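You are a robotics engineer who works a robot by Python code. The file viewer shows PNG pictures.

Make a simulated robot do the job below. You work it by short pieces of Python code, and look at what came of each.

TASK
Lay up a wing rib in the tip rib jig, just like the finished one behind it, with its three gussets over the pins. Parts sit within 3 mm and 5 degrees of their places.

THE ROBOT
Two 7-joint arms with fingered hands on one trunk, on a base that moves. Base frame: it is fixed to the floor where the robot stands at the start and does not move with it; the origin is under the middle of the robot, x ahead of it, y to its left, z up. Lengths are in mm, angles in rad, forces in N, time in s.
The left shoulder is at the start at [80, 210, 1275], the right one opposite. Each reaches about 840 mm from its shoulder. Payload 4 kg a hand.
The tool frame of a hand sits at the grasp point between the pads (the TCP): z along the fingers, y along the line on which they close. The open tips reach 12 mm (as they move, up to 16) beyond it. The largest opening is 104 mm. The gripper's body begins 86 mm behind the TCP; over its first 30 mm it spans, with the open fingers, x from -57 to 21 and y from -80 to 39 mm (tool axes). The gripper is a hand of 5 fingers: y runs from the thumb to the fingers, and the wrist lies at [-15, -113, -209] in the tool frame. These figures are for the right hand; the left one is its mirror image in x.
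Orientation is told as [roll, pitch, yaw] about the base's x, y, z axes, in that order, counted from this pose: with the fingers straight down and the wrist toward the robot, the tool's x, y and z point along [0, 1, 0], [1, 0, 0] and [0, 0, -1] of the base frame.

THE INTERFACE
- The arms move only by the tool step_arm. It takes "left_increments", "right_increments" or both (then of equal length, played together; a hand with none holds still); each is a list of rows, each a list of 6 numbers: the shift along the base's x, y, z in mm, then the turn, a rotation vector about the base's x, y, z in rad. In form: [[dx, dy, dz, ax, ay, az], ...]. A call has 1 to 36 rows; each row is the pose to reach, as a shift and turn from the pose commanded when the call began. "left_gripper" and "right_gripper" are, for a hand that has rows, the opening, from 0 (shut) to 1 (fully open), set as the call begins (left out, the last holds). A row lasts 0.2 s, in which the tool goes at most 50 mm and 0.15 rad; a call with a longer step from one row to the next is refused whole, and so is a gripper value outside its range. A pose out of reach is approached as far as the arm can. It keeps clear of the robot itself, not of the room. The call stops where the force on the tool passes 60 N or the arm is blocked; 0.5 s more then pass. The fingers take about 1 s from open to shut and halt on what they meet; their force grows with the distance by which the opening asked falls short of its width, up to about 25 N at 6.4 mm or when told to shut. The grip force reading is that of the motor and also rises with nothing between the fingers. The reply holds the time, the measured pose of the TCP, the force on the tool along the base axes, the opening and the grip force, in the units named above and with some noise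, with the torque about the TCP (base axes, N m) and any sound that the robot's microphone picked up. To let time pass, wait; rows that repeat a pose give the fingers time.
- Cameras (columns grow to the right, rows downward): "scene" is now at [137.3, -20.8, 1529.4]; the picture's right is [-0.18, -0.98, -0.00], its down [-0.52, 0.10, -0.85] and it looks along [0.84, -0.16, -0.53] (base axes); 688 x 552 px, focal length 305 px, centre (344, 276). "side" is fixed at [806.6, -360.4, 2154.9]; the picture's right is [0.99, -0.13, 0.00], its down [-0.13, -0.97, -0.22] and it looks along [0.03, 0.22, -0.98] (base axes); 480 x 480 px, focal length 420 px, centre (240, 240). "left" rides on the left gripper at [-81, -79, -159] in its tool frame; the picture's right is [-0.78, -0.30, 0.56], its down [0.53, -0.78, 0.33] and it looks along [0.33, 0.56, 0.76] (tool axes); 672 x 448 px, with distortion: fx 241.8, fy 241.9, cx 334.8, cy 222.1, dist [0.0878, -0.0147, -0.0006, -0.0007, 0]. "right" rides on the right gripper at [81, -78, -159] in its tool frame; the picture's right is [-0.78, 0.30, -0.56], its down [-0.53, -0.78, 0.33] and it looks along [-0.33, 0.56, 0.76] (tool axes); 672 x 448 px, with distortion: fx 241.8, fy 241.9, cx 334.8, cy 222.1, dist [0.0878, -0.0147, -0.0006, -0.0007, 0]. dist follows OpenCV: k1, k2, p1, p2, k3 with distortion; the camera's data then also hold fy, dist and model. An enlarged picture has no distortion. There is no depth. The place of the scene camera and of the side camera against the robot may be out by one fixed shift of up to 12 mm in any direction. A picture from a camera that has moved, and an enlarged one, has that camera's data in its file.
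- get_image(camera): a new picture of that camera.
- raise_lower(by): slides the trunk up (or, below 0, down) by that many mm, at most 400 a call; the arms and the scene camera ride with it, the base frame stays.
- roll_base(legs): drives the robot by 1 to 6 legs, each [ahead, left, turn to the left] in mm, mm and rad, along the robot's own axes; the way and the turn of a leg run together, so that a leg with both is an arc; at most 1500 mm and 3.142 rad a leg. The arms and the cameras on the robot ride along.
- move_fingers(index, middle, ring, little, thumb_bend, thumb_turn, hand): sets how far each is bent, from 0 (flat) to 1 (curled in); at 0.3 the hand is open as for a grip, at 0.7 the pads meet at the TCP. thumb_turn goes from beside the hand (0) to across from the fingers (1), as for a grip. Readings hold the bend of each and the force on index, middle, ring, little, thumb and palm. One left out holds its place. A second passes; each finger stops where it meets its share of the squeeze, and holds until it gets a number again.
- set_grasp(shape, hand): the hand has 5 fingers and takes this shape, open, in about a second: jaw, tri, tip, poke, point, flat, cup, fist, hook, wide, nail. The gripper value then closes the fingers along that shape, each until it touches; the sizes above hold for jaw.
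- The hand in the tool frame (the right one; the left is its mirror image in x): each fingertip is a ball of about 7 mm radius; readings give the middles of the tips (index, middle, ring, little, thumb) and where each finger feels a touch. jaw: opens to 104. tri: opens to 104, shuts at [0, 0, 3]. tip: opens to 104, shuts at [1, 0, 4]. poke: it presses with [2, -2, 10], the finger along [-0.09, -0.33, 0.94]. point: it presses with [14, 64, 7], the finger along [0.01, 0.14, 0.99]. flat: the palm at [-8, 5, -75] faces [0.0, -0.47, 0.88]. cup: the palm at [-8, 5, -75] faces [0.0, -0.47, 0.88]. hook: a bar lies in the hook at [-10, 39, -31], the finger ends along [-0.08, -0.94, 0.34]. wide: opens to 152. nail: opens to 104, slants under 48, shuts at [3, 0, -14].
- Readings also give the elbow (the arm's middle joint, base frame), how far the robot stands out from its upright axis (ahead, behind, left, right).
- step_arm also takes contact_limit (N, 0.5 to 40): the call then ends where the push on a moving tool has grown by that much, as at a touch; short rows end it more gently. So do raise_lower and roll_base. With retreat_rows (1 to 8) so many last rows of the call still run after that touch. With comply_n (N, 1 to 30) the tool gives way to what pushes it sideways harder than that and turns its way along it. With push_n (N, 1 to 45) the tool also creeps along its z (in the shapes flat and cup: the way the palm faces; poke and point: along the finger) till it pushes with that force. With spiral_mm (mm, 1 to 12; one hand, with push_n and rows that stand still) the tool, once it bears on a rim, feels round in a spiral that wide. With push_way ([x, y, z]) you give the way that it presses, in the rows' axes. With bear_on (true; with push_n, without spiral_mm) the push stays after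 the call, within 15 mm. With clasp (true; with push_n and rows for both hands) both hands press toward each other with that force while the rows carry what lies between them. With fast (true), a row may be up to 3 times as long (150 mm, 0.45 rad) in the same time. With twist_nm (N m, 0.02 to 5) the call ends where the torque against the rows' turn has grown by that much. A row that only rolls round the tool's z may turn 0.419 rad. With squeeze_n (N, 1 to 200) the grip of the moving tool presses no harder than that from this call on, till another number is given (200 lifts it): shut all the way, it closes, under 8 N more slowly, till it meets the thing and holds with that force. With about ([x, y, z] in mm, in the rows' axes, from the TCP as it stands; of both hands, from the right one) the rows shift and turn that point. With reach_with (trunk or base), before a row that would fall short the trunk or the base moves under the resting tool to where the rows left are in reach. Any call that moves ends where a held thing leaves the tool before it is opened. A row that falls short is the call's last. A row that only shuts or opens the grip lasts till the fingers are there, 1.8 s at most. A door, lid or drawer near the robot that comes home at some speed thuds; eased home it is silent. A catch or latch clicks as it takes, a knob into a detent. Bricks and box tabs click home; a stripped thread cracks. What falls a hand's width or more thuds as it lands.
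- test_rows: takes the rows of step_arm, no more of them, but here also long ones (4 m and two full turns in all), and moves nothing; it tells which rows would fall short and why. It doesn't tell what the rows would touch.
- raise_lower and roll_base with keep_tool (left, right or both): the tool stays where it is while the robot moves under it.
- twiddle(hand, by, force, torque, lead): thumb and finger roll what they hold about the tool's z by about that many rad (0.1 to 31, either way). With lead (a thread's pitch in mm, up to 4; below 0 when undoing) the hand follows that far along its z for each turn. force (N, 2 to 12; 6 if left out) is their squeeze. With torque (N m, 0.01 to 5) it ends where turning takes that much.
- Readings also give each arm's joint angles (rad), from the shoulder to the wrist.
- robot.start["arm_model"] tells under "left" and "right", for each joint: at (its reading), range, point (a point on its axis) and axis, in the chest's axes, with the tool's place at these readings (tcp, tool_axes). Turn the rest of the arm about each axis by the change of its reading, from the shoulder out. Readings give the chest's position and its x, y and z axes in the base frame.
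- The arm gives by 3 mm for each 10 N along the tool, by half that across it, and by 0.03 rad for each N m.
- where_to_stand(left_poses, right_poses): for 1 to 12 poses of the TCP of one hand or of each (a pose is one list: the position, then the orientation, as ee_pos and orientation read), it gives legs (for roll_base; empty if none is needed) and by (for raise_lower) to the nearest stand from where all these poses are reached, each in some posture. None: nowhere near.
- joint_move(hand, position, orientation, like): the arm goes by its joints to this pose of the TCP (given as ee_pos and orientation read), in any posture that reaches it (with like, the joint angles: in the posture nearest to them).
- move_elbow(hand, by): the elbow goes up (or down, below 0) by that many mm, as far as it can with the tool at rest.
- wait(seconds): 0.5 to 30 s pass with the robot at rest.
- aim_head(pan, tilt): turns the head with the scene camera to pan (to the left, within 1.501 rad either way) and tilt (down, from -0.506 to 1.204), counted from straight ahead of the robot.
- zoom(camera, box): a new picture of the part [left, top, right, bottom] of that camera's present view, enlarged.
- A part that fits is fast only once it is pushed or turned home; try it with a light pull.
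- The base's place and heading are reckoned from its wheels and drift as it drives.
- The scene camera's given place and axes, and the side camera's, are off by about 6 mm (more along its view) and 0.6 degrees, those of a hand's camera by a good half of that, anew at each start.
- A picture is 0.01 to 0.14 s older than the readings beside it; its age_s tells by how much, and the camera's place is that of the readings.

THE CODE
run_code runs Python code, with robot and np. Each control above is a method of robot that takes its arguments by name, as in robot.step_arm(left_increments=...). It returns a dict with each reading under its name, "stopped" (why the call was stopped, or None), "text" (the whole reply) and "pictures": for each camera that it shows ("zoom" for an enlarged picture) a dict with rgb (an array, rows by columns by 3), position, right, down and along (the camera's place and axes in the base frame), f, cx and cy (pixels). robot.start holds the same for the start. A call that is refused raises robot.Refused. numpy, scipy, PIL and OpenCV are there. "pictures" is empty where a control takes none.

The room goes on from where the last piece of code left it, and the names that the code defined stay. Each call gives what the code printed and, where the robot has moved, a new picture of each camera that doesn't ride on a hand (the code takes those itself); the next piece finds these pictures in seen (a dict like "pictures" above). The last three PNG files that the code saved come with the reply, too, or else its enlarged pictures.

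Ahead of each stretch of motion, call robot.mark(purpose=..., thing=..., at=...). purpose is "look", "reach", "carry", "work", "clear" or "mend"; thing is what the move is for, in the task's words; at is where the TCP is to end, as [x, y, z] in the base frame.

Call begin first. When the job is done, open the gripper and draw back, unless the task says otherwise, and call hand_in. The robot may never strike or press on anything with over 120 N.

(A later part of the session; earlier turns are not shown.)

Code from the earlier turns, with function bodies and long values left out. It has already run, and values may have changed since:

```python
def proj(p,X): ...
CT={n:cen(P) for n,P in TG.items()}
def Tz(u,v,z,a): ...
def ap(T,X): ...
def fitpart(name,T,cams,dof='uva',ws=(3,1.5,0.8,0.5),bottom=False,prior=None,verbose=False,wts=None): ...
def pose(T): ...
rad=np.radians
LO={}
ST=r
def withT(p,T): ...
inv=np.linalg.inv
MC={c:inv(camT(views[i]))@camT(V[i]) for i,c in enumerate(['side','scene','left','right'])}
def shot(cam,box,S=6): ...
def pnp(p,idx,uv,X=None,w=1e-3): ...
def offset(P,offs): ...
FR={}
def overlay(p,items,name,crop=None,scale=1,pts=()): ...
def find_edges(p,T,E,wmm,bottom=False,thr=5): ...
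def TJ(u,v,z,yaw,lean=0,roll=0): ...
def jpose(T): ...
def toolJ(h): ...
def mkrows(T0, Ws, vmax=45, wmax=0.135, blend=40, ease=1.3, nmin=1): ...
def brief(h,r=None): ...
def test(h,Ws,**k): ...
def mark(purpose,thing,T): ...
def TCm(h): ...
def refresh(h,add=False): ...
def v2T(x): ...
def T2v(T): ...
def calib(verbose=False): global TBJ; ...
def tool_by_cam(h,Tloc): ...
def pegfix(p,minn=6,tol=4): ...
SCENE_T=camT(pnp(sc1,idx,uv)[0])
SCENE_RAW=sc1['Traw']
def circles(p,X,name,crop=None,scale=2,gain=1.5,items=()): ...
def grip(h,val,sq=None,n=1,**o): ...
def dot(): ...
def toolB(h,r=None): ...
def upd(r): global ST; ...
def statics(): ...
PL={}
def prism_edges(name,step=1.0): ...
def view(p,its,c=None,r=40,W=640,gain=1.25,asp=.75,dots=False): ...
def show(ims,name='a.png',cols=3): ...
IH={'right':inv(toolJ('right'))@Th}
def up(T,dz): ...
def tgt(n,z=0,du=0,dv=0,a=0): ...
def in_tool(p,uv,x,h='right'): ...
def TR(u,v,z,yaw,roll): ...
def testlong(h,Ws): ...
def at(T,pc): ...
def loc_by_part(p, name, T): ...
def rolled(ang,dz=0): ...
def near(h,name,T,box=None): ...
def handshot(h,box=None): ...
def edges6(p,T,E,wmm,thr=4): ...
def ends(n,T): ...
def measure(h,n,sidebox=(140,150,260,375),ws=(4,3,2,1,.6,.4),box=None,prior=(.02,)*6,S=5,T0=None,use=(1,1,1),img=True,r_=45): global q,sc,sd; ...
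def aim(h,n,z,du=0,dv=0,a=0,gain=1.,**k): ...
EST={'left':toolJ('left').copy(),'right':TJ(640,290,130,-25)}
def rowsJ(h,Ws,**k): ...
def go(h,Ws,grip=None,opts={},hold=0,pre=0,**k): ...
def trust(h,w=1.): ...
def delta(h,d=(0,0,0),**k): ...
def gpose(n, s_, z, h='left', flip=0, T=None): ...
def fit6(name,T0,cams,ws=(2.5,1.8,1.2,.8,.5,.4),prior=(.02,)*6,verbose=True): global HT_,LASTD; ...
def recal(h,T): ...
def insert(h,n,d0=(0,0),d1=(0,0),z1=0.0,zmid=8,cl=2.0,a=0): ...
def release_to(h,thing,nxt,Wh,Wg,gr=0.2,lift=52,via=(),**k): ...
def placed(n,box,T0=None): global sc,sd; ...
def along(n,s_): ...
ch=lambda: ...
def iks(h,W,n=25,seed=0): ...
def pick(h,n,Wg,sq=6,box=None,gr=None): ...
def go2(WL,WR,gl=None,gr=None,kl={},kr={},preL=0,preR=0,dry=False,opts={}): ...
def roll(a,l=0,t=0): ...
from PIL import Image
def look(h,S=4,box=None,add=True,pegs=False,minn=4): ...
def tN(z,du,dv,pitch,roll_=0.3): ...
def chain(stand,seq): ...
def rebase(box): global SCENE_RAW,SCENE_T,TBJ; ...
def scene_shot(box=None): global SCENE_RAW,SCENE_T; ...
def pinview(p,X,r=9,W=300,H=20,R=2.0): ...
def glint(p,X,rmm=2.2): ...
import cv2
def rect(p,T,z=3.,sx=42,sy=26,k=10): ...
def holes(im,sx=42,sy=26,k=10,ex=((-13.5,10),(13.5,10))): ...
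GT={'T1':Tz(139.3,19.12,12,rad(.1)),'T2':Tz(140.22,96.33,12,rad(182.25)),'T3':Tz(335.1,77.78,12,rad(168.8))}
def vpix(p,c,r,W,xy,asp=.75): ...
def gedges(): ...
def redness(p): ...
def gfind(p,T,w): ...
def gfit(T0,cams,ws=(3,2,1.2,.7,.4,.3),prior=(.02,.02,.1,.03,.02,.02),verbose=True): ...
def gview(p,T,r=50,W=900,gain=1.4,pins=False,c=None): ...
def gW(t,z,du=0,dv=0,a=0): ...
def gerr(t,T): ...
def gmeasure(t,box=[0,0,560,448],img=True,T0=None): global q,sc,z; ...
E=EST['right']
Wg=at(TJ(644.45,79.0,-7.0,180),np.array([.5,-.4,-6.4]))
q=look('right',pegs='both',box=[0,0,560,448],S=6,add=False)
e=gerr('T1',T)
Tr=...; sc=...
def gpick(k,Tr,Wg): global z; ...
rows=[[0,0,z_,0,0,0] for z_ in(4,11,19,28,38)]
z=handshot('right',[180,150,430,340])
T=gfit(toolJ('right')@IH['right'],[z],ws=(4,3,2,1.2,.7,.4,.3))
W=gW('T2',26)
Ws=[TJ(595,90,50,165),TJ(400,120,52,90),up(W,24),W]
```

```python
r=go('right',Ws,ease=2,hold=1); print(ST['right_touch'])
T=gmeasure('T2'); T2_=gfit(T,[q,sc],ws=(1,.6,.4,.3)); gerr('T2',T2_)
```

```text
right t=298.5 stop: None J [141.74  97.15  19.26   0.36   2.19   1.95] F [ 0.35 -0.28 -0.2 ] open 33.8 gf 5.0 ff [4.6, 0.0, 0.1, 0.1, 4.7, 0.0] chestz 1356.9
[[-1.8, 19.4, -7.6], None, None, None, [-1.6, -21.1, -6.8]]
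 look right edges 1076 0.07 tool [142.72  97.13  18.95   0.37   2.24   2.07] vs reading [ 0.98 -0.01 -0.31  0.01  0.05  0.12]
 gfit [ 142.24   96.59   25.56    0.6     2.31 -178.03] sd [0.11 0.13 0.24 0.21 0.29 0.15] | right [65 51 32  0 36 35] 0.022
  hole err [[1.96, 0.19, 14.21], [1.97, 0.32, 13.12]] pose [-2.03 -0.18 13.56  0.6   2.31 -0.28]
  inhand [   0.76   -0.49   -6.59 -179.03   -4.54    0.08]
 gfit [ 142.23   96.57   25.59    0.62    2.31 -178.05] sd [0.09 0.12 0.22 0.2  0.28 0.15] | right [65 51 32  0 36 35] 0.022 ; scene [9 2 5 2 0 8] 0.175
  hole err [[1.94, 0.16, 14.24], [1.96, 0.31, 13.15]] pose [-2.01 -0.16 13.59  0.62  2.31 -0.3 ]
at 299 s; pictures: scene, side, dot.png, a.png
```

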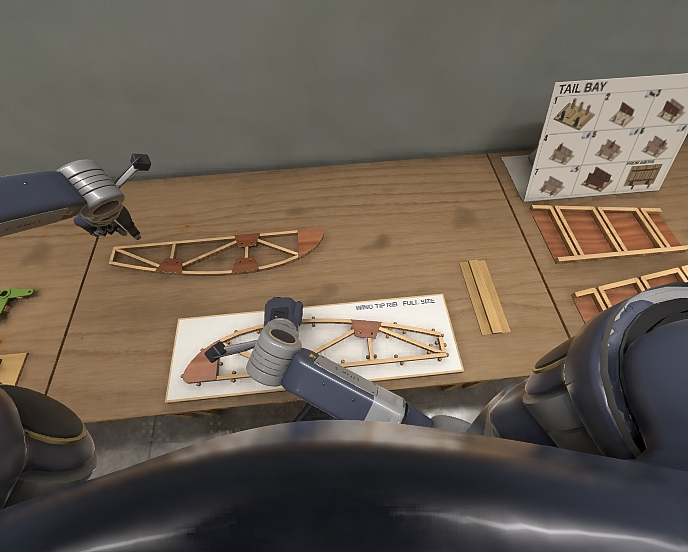

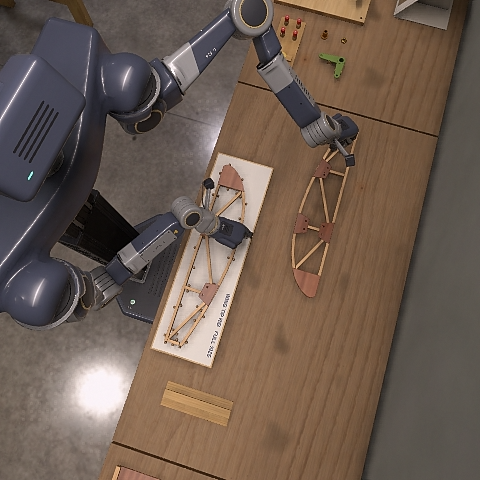

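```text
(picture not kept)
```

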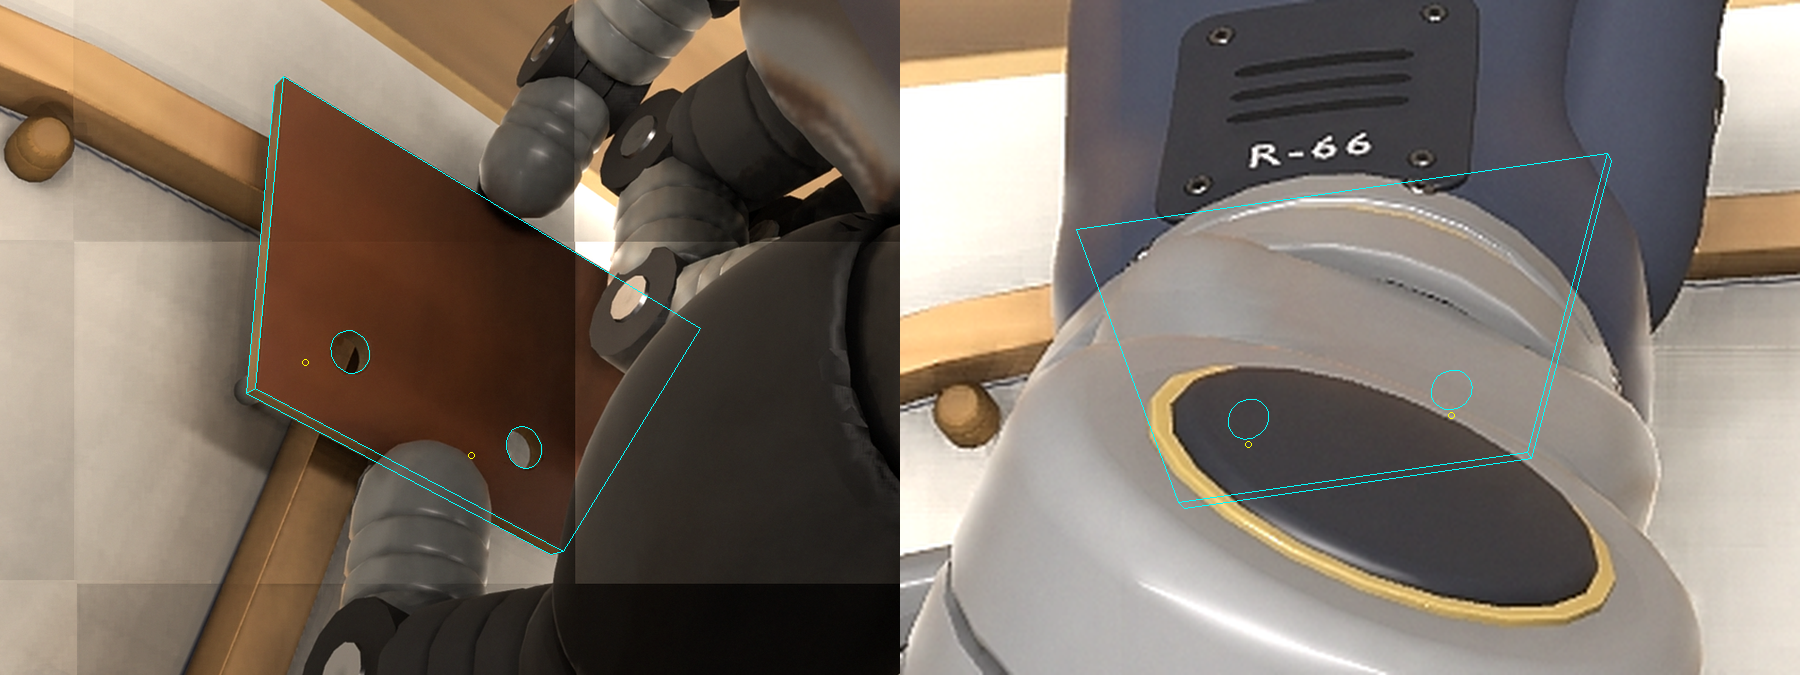

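```python
IH['right']=inv(toolJ('right'))@T
trust('right',.85)
r=go('right',[gW('T2',22.5),gW('T2',19.2)],vmax=2.5,wmax=.03,blend=1,hold=1,opts={'contact_limit':1.5})
T=gmeasure('T2',img=False); print(ST['right_touch']); show([gview(q,T,r=45,pins=True,W=1000,gain=1.8)])
```

```text
off command [1.98 0.07 0.29] [-0.18  0.36 -0.18]
right t=299.9 stop: None J [139.34  96.99  12.25   0.98   4.31   2.06] F [-0.3   0.63  0.8 ] open 33.9 gf 4.9 ff [4.9, 0.0, 0.0, 0.1, 4.9, 0.0] chestz 1356.9
 look right edges 1038 0.08 tool [139.41  97.71  12.26   1.05   4.32   2.13] vs reading [0.06 0.72 0.01 0.07 0.01 0.08]
 gfit [ 139.24   97.08   19.01   -0.01   -0.01 -177.86] sd [0.11 0.14 0.24 0.23 0.3  0.16] | right [65 51 34  0 36 36] 0.027
  hole err [[-1.0, 0.72, 7.01], [-1.0, 0.77, 7.01]] pose [ 0.95 -0.79  7.01 -0.01 -0.01 -0.11]
  inhand [   0.7    -0.5    -6.72 -178.96   -4.31   -0.08]
[[-2.6, 18.1, -7.5], None, None, None, [-2.0, -21.6, -7.7]]
at 300 s; pictures: scene, side, dot.png, a.png
```

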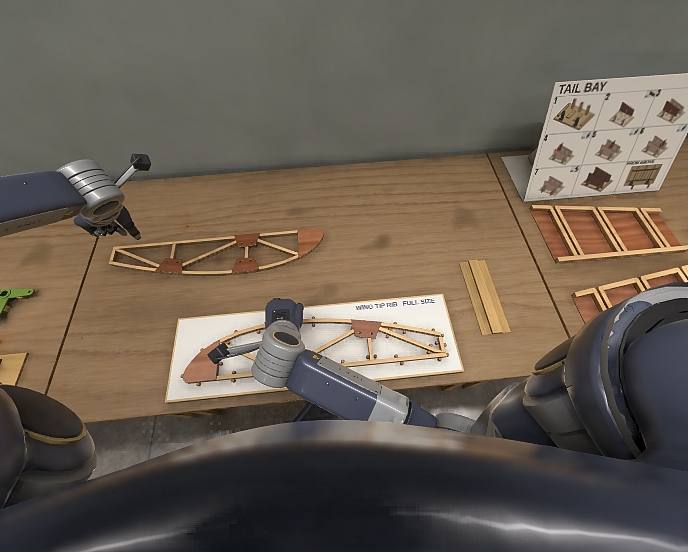

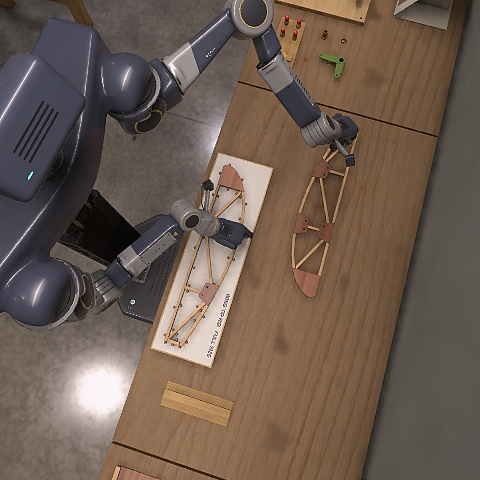

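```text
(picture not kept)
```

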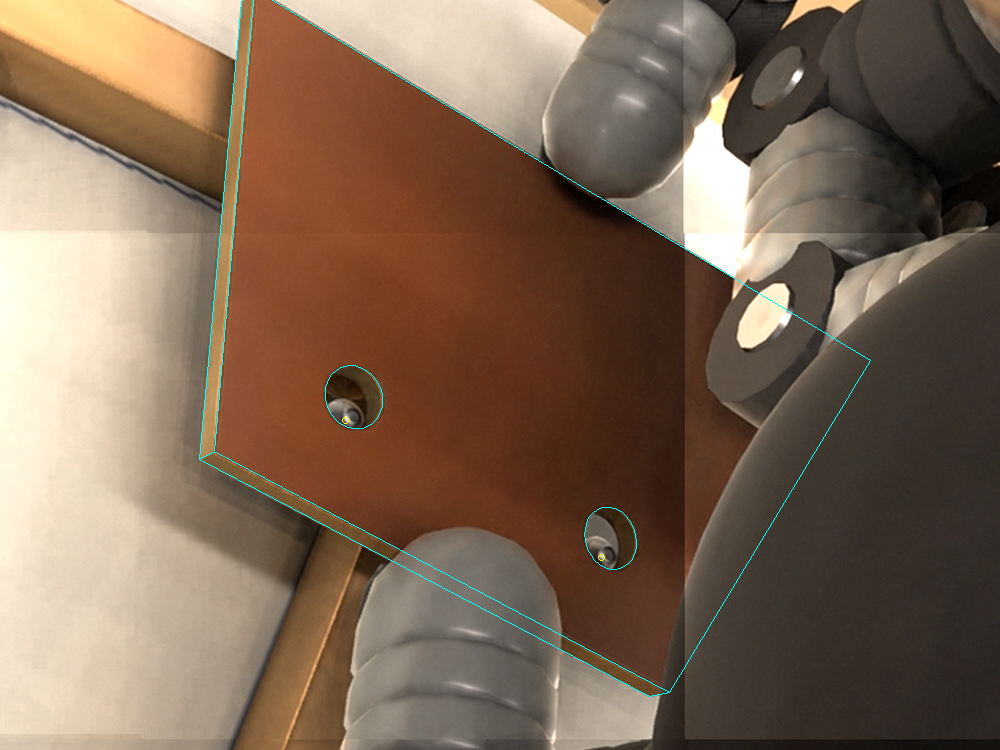

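```python
trust('right',.9)
r=go('right',[gW('T2',18,.15,.1),gW('T2',13.3,.15,.1)],vmax=2.,blend=1,hold=1,opts={'contact_limit':1.5})
T=gmeasure('T2',img=False); print(ST['right_touch']); show([gview(q,T,r=45,pins=True,W=1000,gain=1.8)])
```

```text
off command [-1.02  0.77 -0.32] [ 0.07 -0.22 -0.27]
right t=301.3 stop: None J [140.82  95.88   6.09   0.94   4.31   2.61] F [-0.42  1.13  0.5 ] open 33.8 gf 5.3 ff [4.9, 0.1, 0.0, 0.0, 4.6, 0.0] chestz 1356.9
 look right edges 1002 0.09 tool [140.3   96.5    6.58   0.93   4.27   2.61] vs reading [-0.51  0.62  0.49 -0.01 -0.05  0.01]
 gfit [ 140.05   95.88   13.35    0.09   -0.2  -177.52] sd [0.11 0.19 0.34 0.27 0.32 0.18] | right [66 51 34  0 23 26] 0.020
  hole err [[-0.14, -0.39, 1.32], [-0.13, -0.5, 1.41]] pose [ 0.19  0.44  1.35  0.09 -0.2   0.23]
  inhand [   0.79   -0.5    -6.74 -178.98   -4.06    0.07]
[[-1.9, 18.8, -7.4], None, None, None, [-2.4, -20.4, -7.7]]
at 301 s; pictures: scene, side, dot.png, a.png
```

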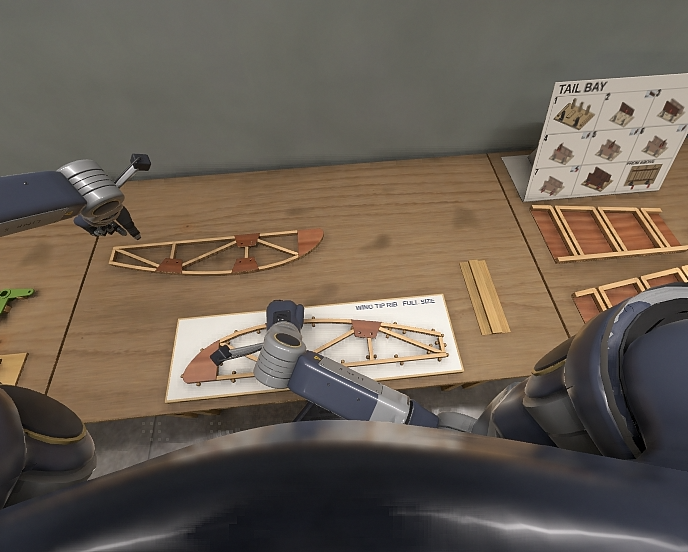

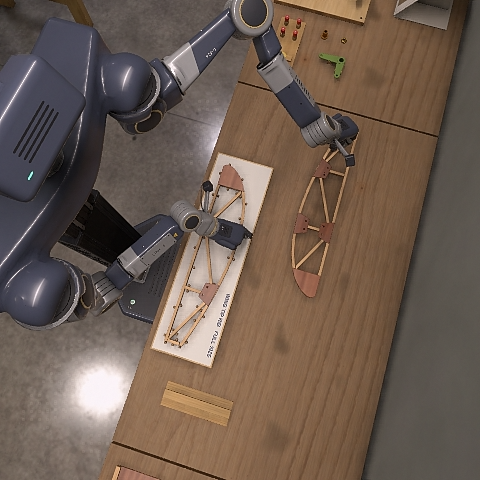

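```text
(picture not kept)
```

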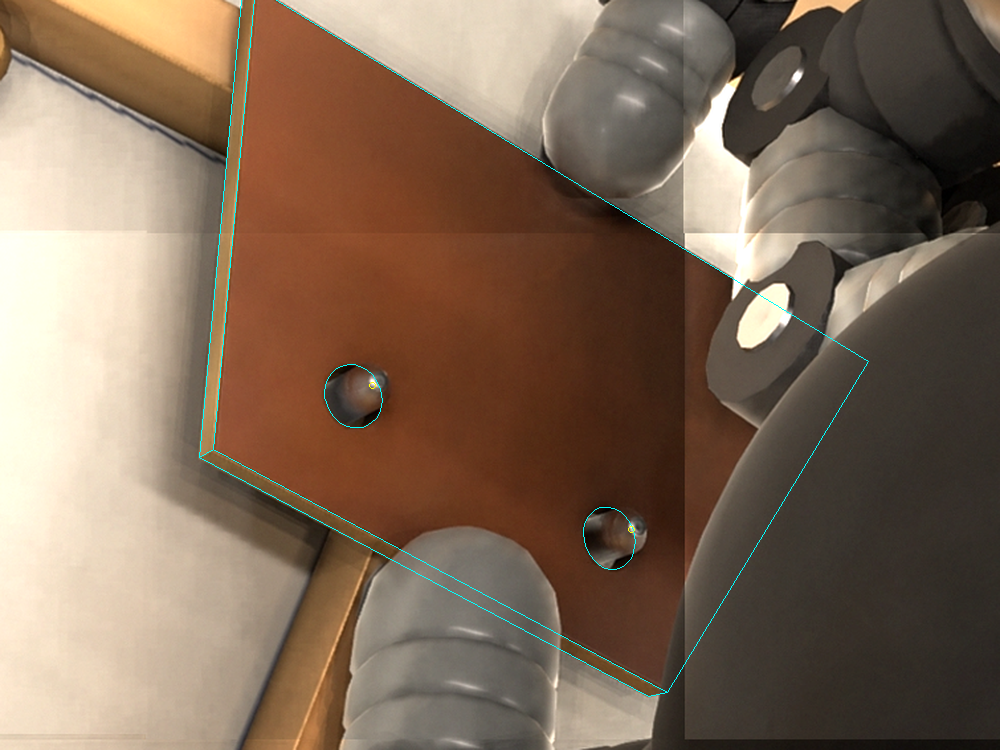

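```python
trust('right',.9); E=EST['right']
Ws=[up(E,55),TJ(600,240,130,30)]
t=test('right',Ws); print(t)
if 'every row' in t:
    mark('clear','gusset',Ws[-1])
    r=grip('right',.455)
    q=look('right',pegs='both',box=[0,0,560,448],S=6,add=False); T=gfit(GT['T2'],[q]); e=gerr('T2',T)
    if np.abs(e).max()<1.3:
        r=go('right',Ws,ease=2,blend=35)
        sd=shot('side',[140,150,280,375]); sc=scene_shot()
        show([view(sc,[],c=(220,60,6),r=320,W=1800,asp=.36)])
    else: show([gview(q,T,pins=True)])
```

```text
off command [-0.23 -0.56  0.02] [-0.1  -0.05  0.37]
every row is in reach
right t=302.6 stop: None J [140.73  95.76   5.99   0.94   4.3    2.61] F [-0.45 -0.21  0.5 ] open 47.9 gf 0.1 ff [0.0, 0.0, 0.0, 0.0, 0.0, 0.0] chestz 1356.9
  tips [[0.8, 31.3, -12.9], [-8.9, -3.9, -47.3], [-25.3, -7.6, -57.0], [-36.0, -8.8, -62.2], [1.1, -32.1, -13.8]]
 look right edges 990 0.08 tool [140.22  96.4    6.47   0.92   4.25   2.61] vs reading [-0.51  0.64  0.48 -0.01 -0.05  0.  ]
 gfit [ 140.24   95.97   11.72    0.18   -0.04 -177.7 ] sd [0.11 0.12 0.22 0.2  0.29 0.15] | right [62 51 55  8 27 27] 0.022
  hole err [[0.03, -0.35, -0.26], [0.03, -0.37, -0.24]] pose [-0.    0.36 -0.28  0.18 -0.04  0.05]
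right t=306.6 stop: None J [600.71 239.07 129.56   0.12   0.32  29.8 ] F [-0.04  0.31 -0.7 ] open 47.9 gf 0.1 ff [0.0, 0.0, 0.0, 0.1, 0.1, 0.1] chestz 1356.6
at 307 s; pictures: scene, side, dot.png, a.png
```

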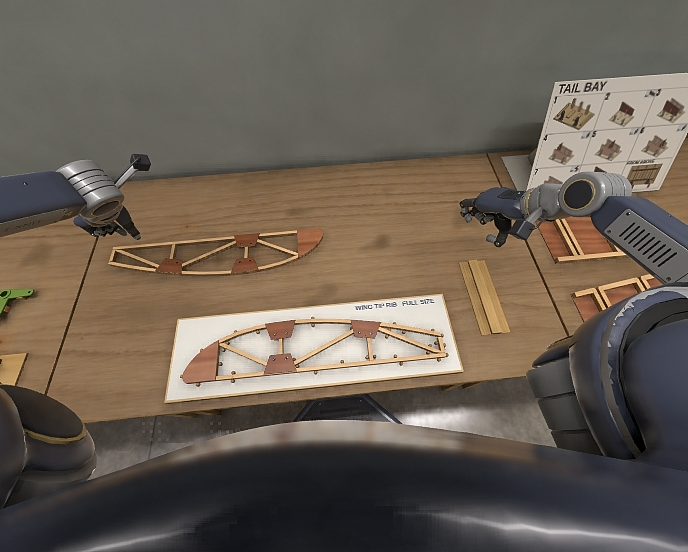

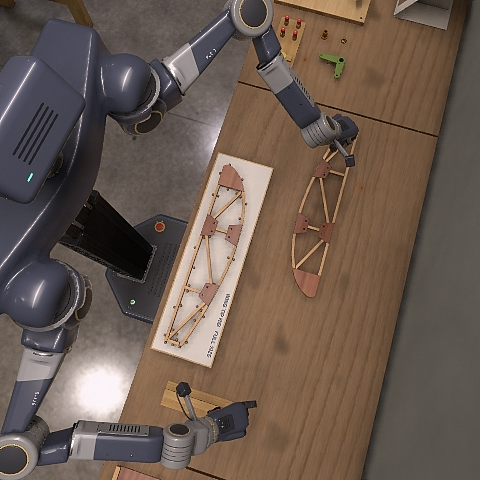

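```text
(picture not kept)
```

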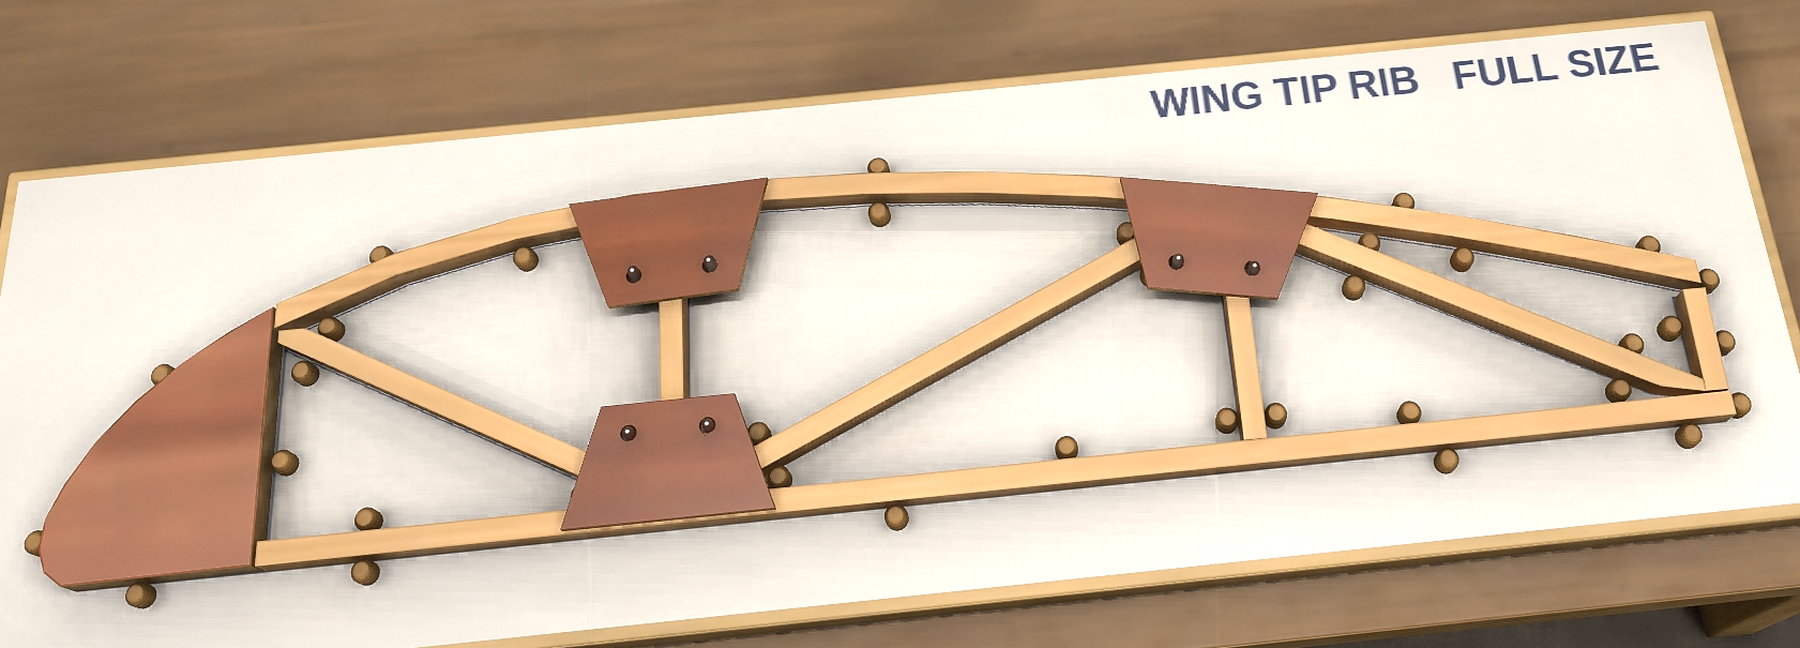

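```python
for n in ['N','LC','UC','U1','U2','U3','D1','D2','D3']:
    T_=fitpart(n,PL[n],[sd,sc],dof='uva',ws=(1.2,.8,.5,.4)); T6=fit6(n,T_,[sd,sc],ws=(1,.6,.4),prior=(.05,.05,.15,.2,.08,.02),verbose=False)
    print(n,(pose(T_)-[*CT[n],0,0,0,0])[[0,1,5]],'z,tilts',pose(T6)[2:5])
for t in GT:
    T=gfit(GT[t],[sd,sc],ws=(1.5,1,.6,.4),verbose=False); print(t,pose(inv(GT[t])@T))
sf=shot('side',[275,110,375,310])
def ort(p,T,z,u0=-90,u1=530,v0=-20,v1=140,k=2.6):
    X,Y=np.meshgrid(np.arange(u0*k,u1*k)/k,np.arange(v1*k,v0*k,-1)/k); uv=proj(p,ap(T,np.c_[X.ravel(),Y.ravel(),np.full(X.size,z)])).astype(np.float32)
    return cv2.remap(p['rgb'],uv[:,0].reshape(X.shape),uv[:,1].reshape(X.shape),cv2.INTER_CUBIC)
print({k:pose(v).round(1).tolist() for k,v in FR.items()})
TF=FR['LC']@inv(tgt('LC'))
scf=shot('scene',[95,215,335,290]); scf=withT(scf,SCENE_T@inv(SCENE_RAW)@scf['Traw'])
Image.fromarray(np.vstack([ort(sd,np.eye(4),12),ort(scf,TF,12)])).save('a.png')
a=robot.start['pictures']['side']['rgb']; b=robot.get_image(camera='side')['pictures']['side']['rgb']
Image.fromarray(np.hstack([a,b])).resize((1728,864)).save('b.png')
```

```text
N [-0.68 -0.24  0.31] z,tilts [-0.34 -0.4   0.22]
LC [ 0.31 -0.63 -0.01] z,tilts [-0.51 -0.41  0.01]
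UC [-0.31  0.42  0.03] z,tilts [ 0.19  0.8  -0.01]
U1 [ 0.07 -1.01  0.75] z,tilts [-0.56  0.01 -1.61]
U2 [ 0.11 -0.99 -0.63] z,tilts [-0.94 -0.11  0.86]
U3 [ 0.18 -0.37 -0.8 ] z,tilts [-0.38  0.16  1.52]
D1 [ 0.92 -0.17 -0.11] z,tilts [-1.16 -0.77  0.9 ]
D2 [-66.02 -29.44   0.12] z,tilts [-1.17  0.19  0.53]
D3 [ 1.11 -0.62 -0.27] z,tilts [-0.47  0.67 -0.3 ]
T1 [-0.44  0.47 -1.06  1.02  1.34 -0.13]
T2 [ 0.21  0.67 -0.78 -0.5  -0.62  0.08]
T3 [ 0.71  0.14 -0.94 -1.55 -0.05  0.47]
{'LC': [-69.1, 382.4, -18.0, 0.0, 0.0, -179.6], 'UC': [-69.9, 291.5, -18.0, 0.0, 0.0, -179.7], 'U1': [43.7, 329.9, -18.0, 0.0, 0.0, -179.7], 'U2': [-155.9, 337.9, -18.0, 0.0, 0.0, -179.7], 'U3': [-316.4, 358.3, -18.0, 0.0, 0.0, -179.6], 'D1': [115.4, 343.5, -18.0, 0.0, 0.0, -179.7], 'D2': [-56.0, 336.9, -18.0, 0.0, 0.0, -179.7], 'D3': [-236.4, 336.9, -18.0, 0.0, 0.0, -179.7], 'N': [213.1, 353.4, -18.0, 0.0, 0.0, -179.8]}
at 307 s; pictures: a.png, b.png
```

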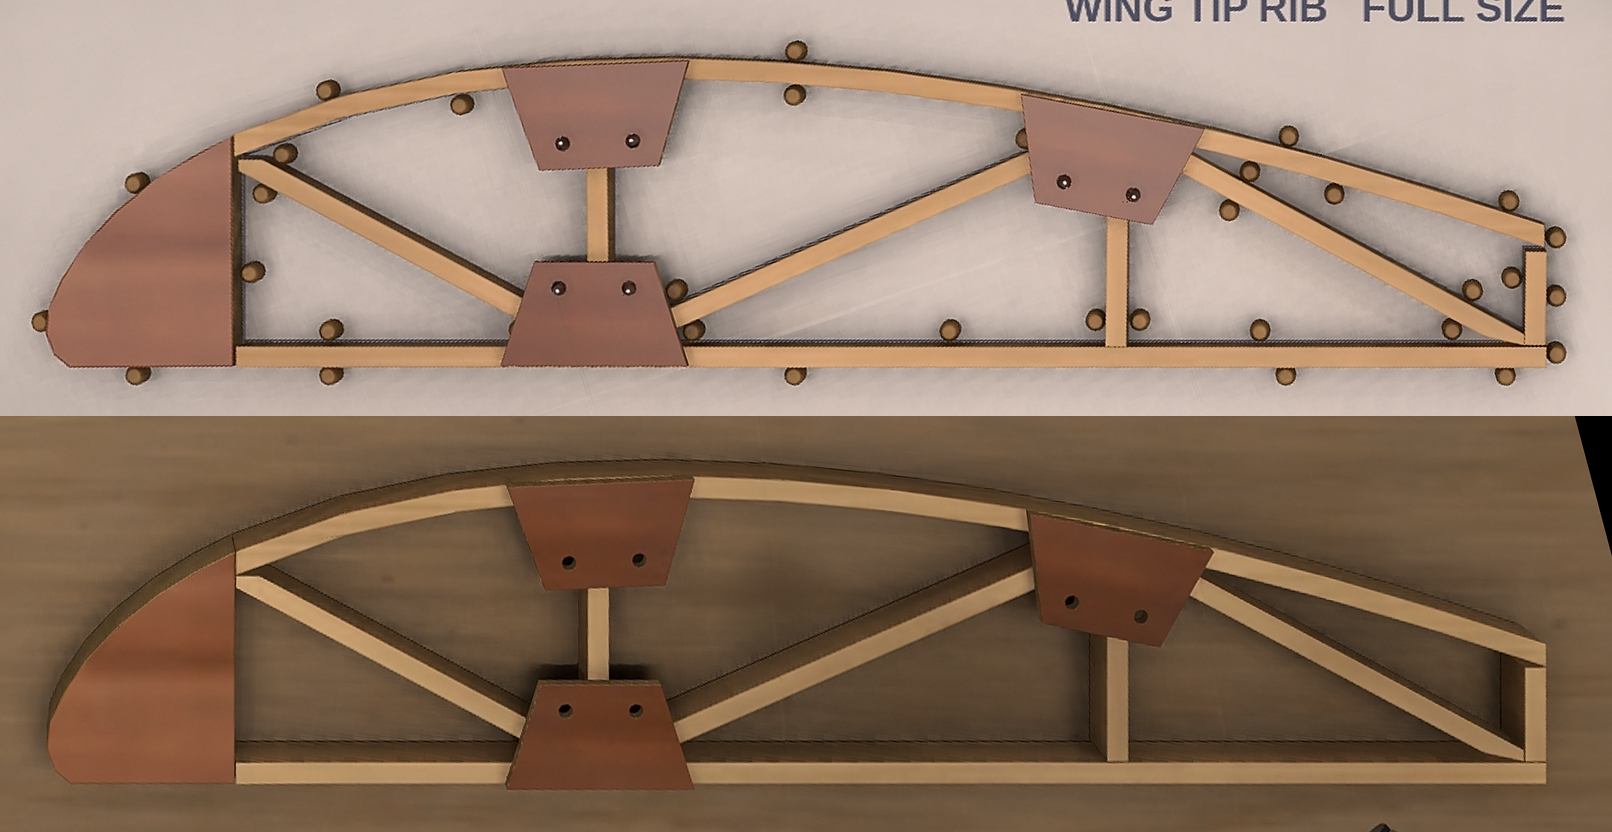

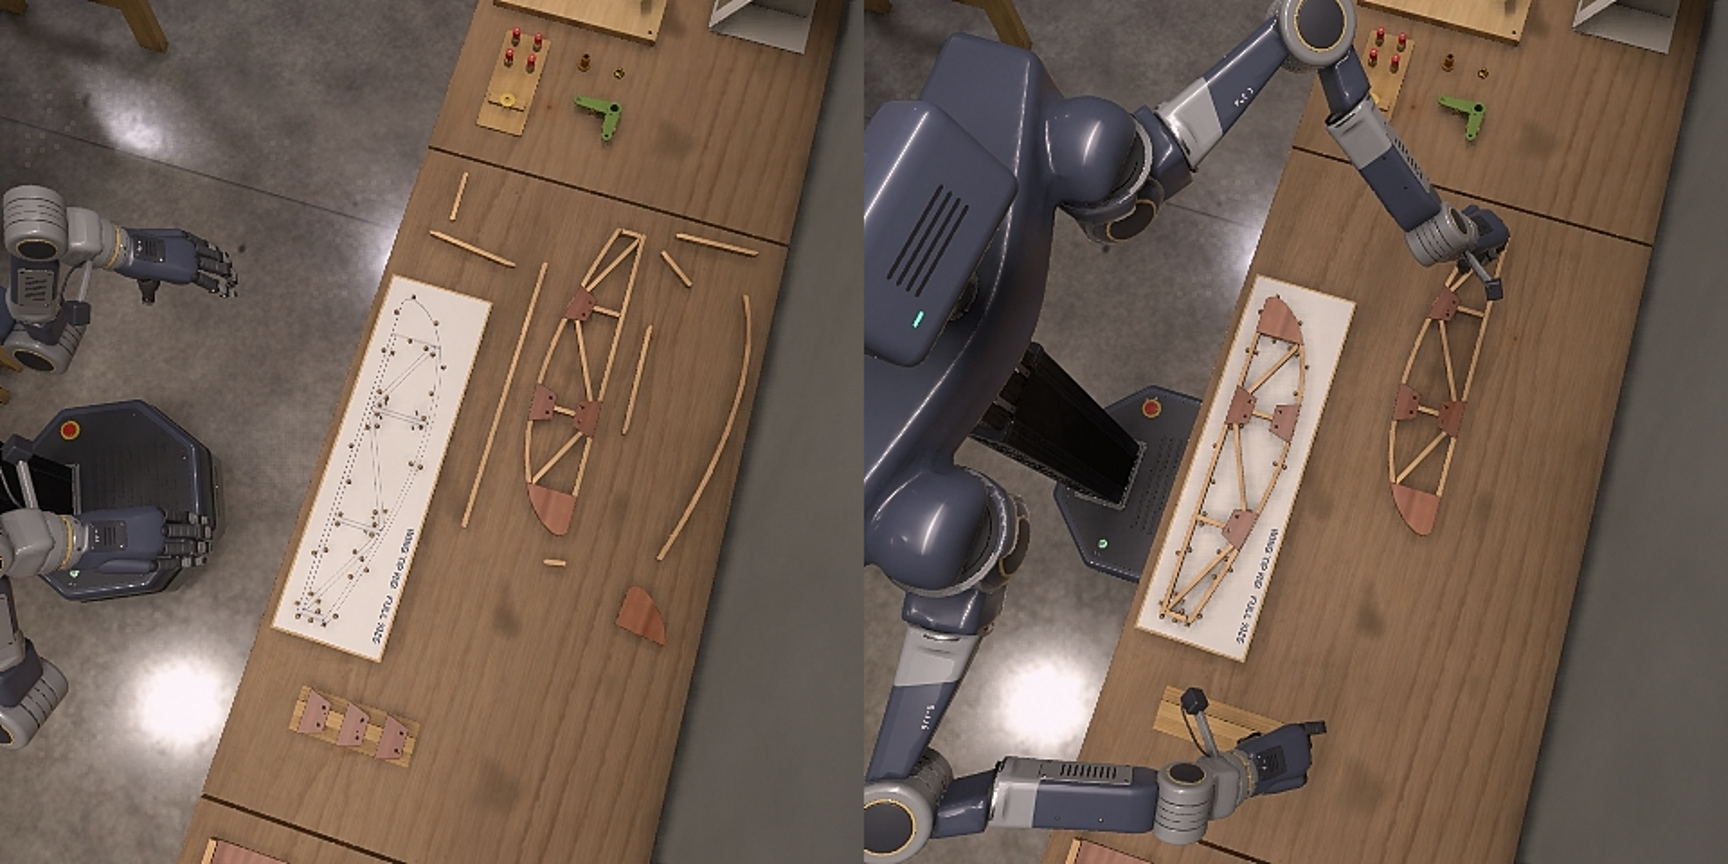

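```python
mark('clear','wing rib',EST['right'])
r=upd(robot.step_arm(left_increments=[[0]*6],right_increments=[[0]*6],left_gripper=1.,right_gripper=1.)); brief('left'); brief('right')
sd=shot('side',[140,150,280,375]); sc=scene_shot()
T6=fit6('D2',PL['D2'],[sd,sc],ws=(1,.6,.4),prior=(.5,.5,.15,.2,.08,.02)); print(pose(T6)-[*CT['D2'],0,0,0,0])
show([view(sc,[('D2',tgt('D2'))],c=(220,60,6),r=320,W=1600,asp=.36)])
```

```text
left t=307.7 stop: None J [-177.62  321.5   129.18    0.27   -0.09   54.84] F [-0.28 -0.57  0.1 ] open 98.4 gf 0.0 ff [0.0, 0.1, 0.1, 0.0, 0.1, 0.1] chestz 1356.6
right t=307.7 stop: None J [599.93 238.68 129.24   0.1    0.35  29.79] F [ 0.17 -0.36 -0.5 ] open 102.1 gf 0.0 ff [0.0, 0.0, 0.0, 0.0, 0.1, 0.0] chestz 1356.6
 fit D2 [239.3   48.91  -1.74   0.16   0.4    0.14] sd [0.55 0.25 0.25 0.39 0.33 0.07] | side [78  0  0] 0.05 ; scene [150  76   0] 0.08
[-0.05  0.01 -1.74  0.16  0.4   0.14]
at 308 s; pictures: scene, side, a.png
```

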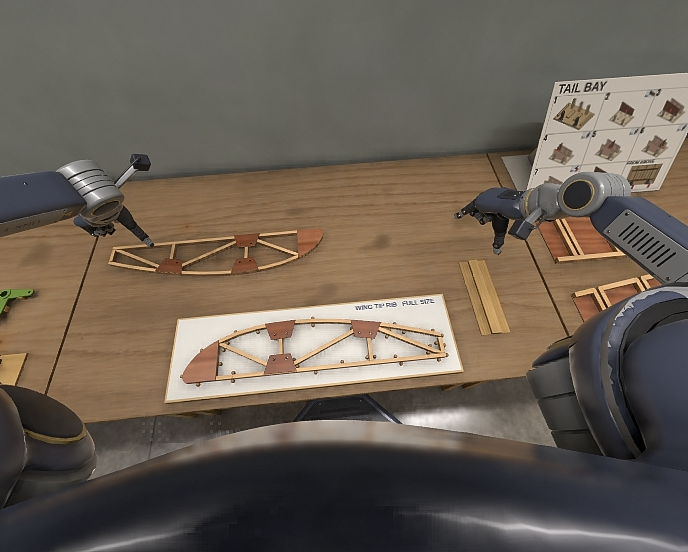

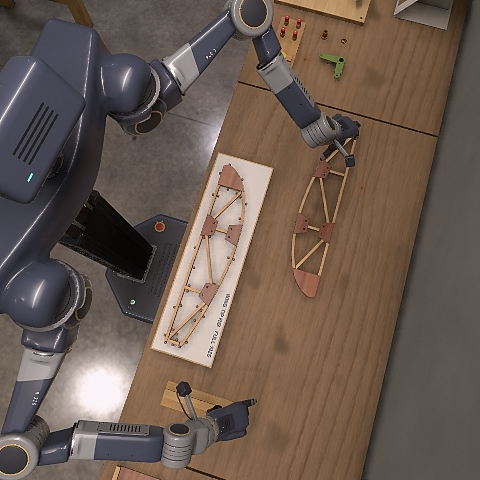

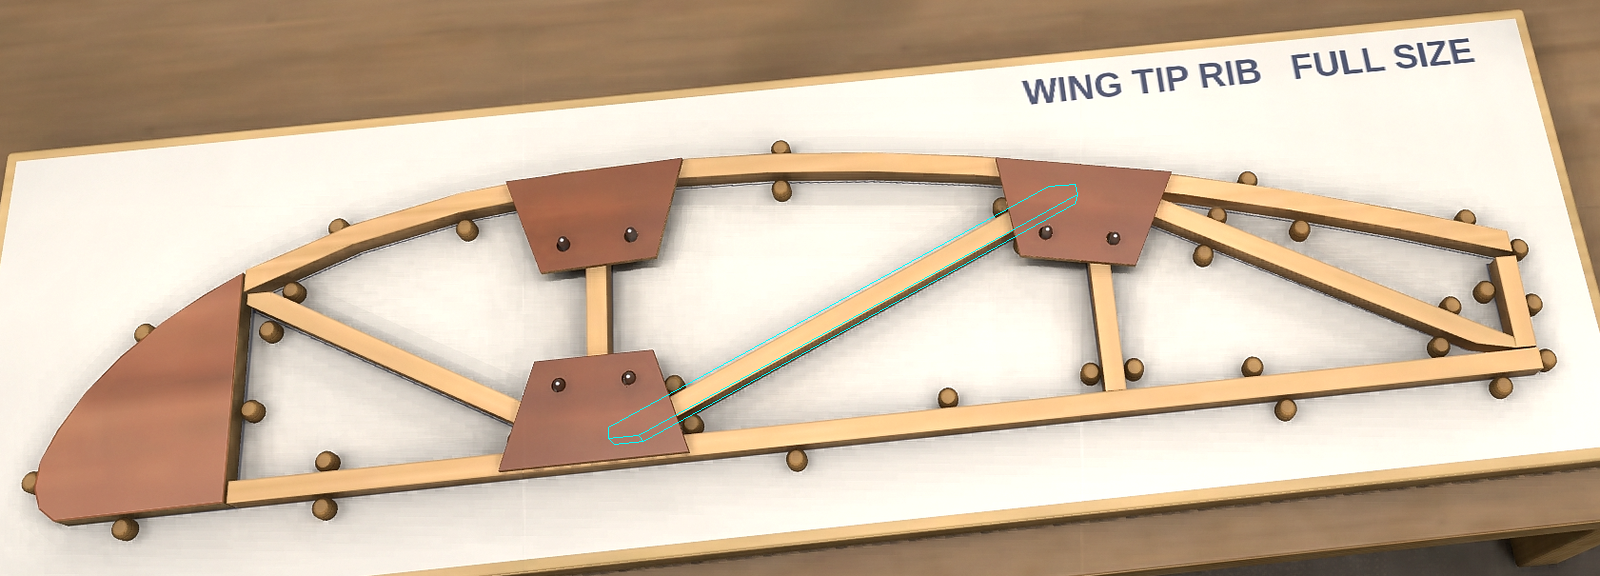

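Request:
hand_in()

```text
Handed in.
```

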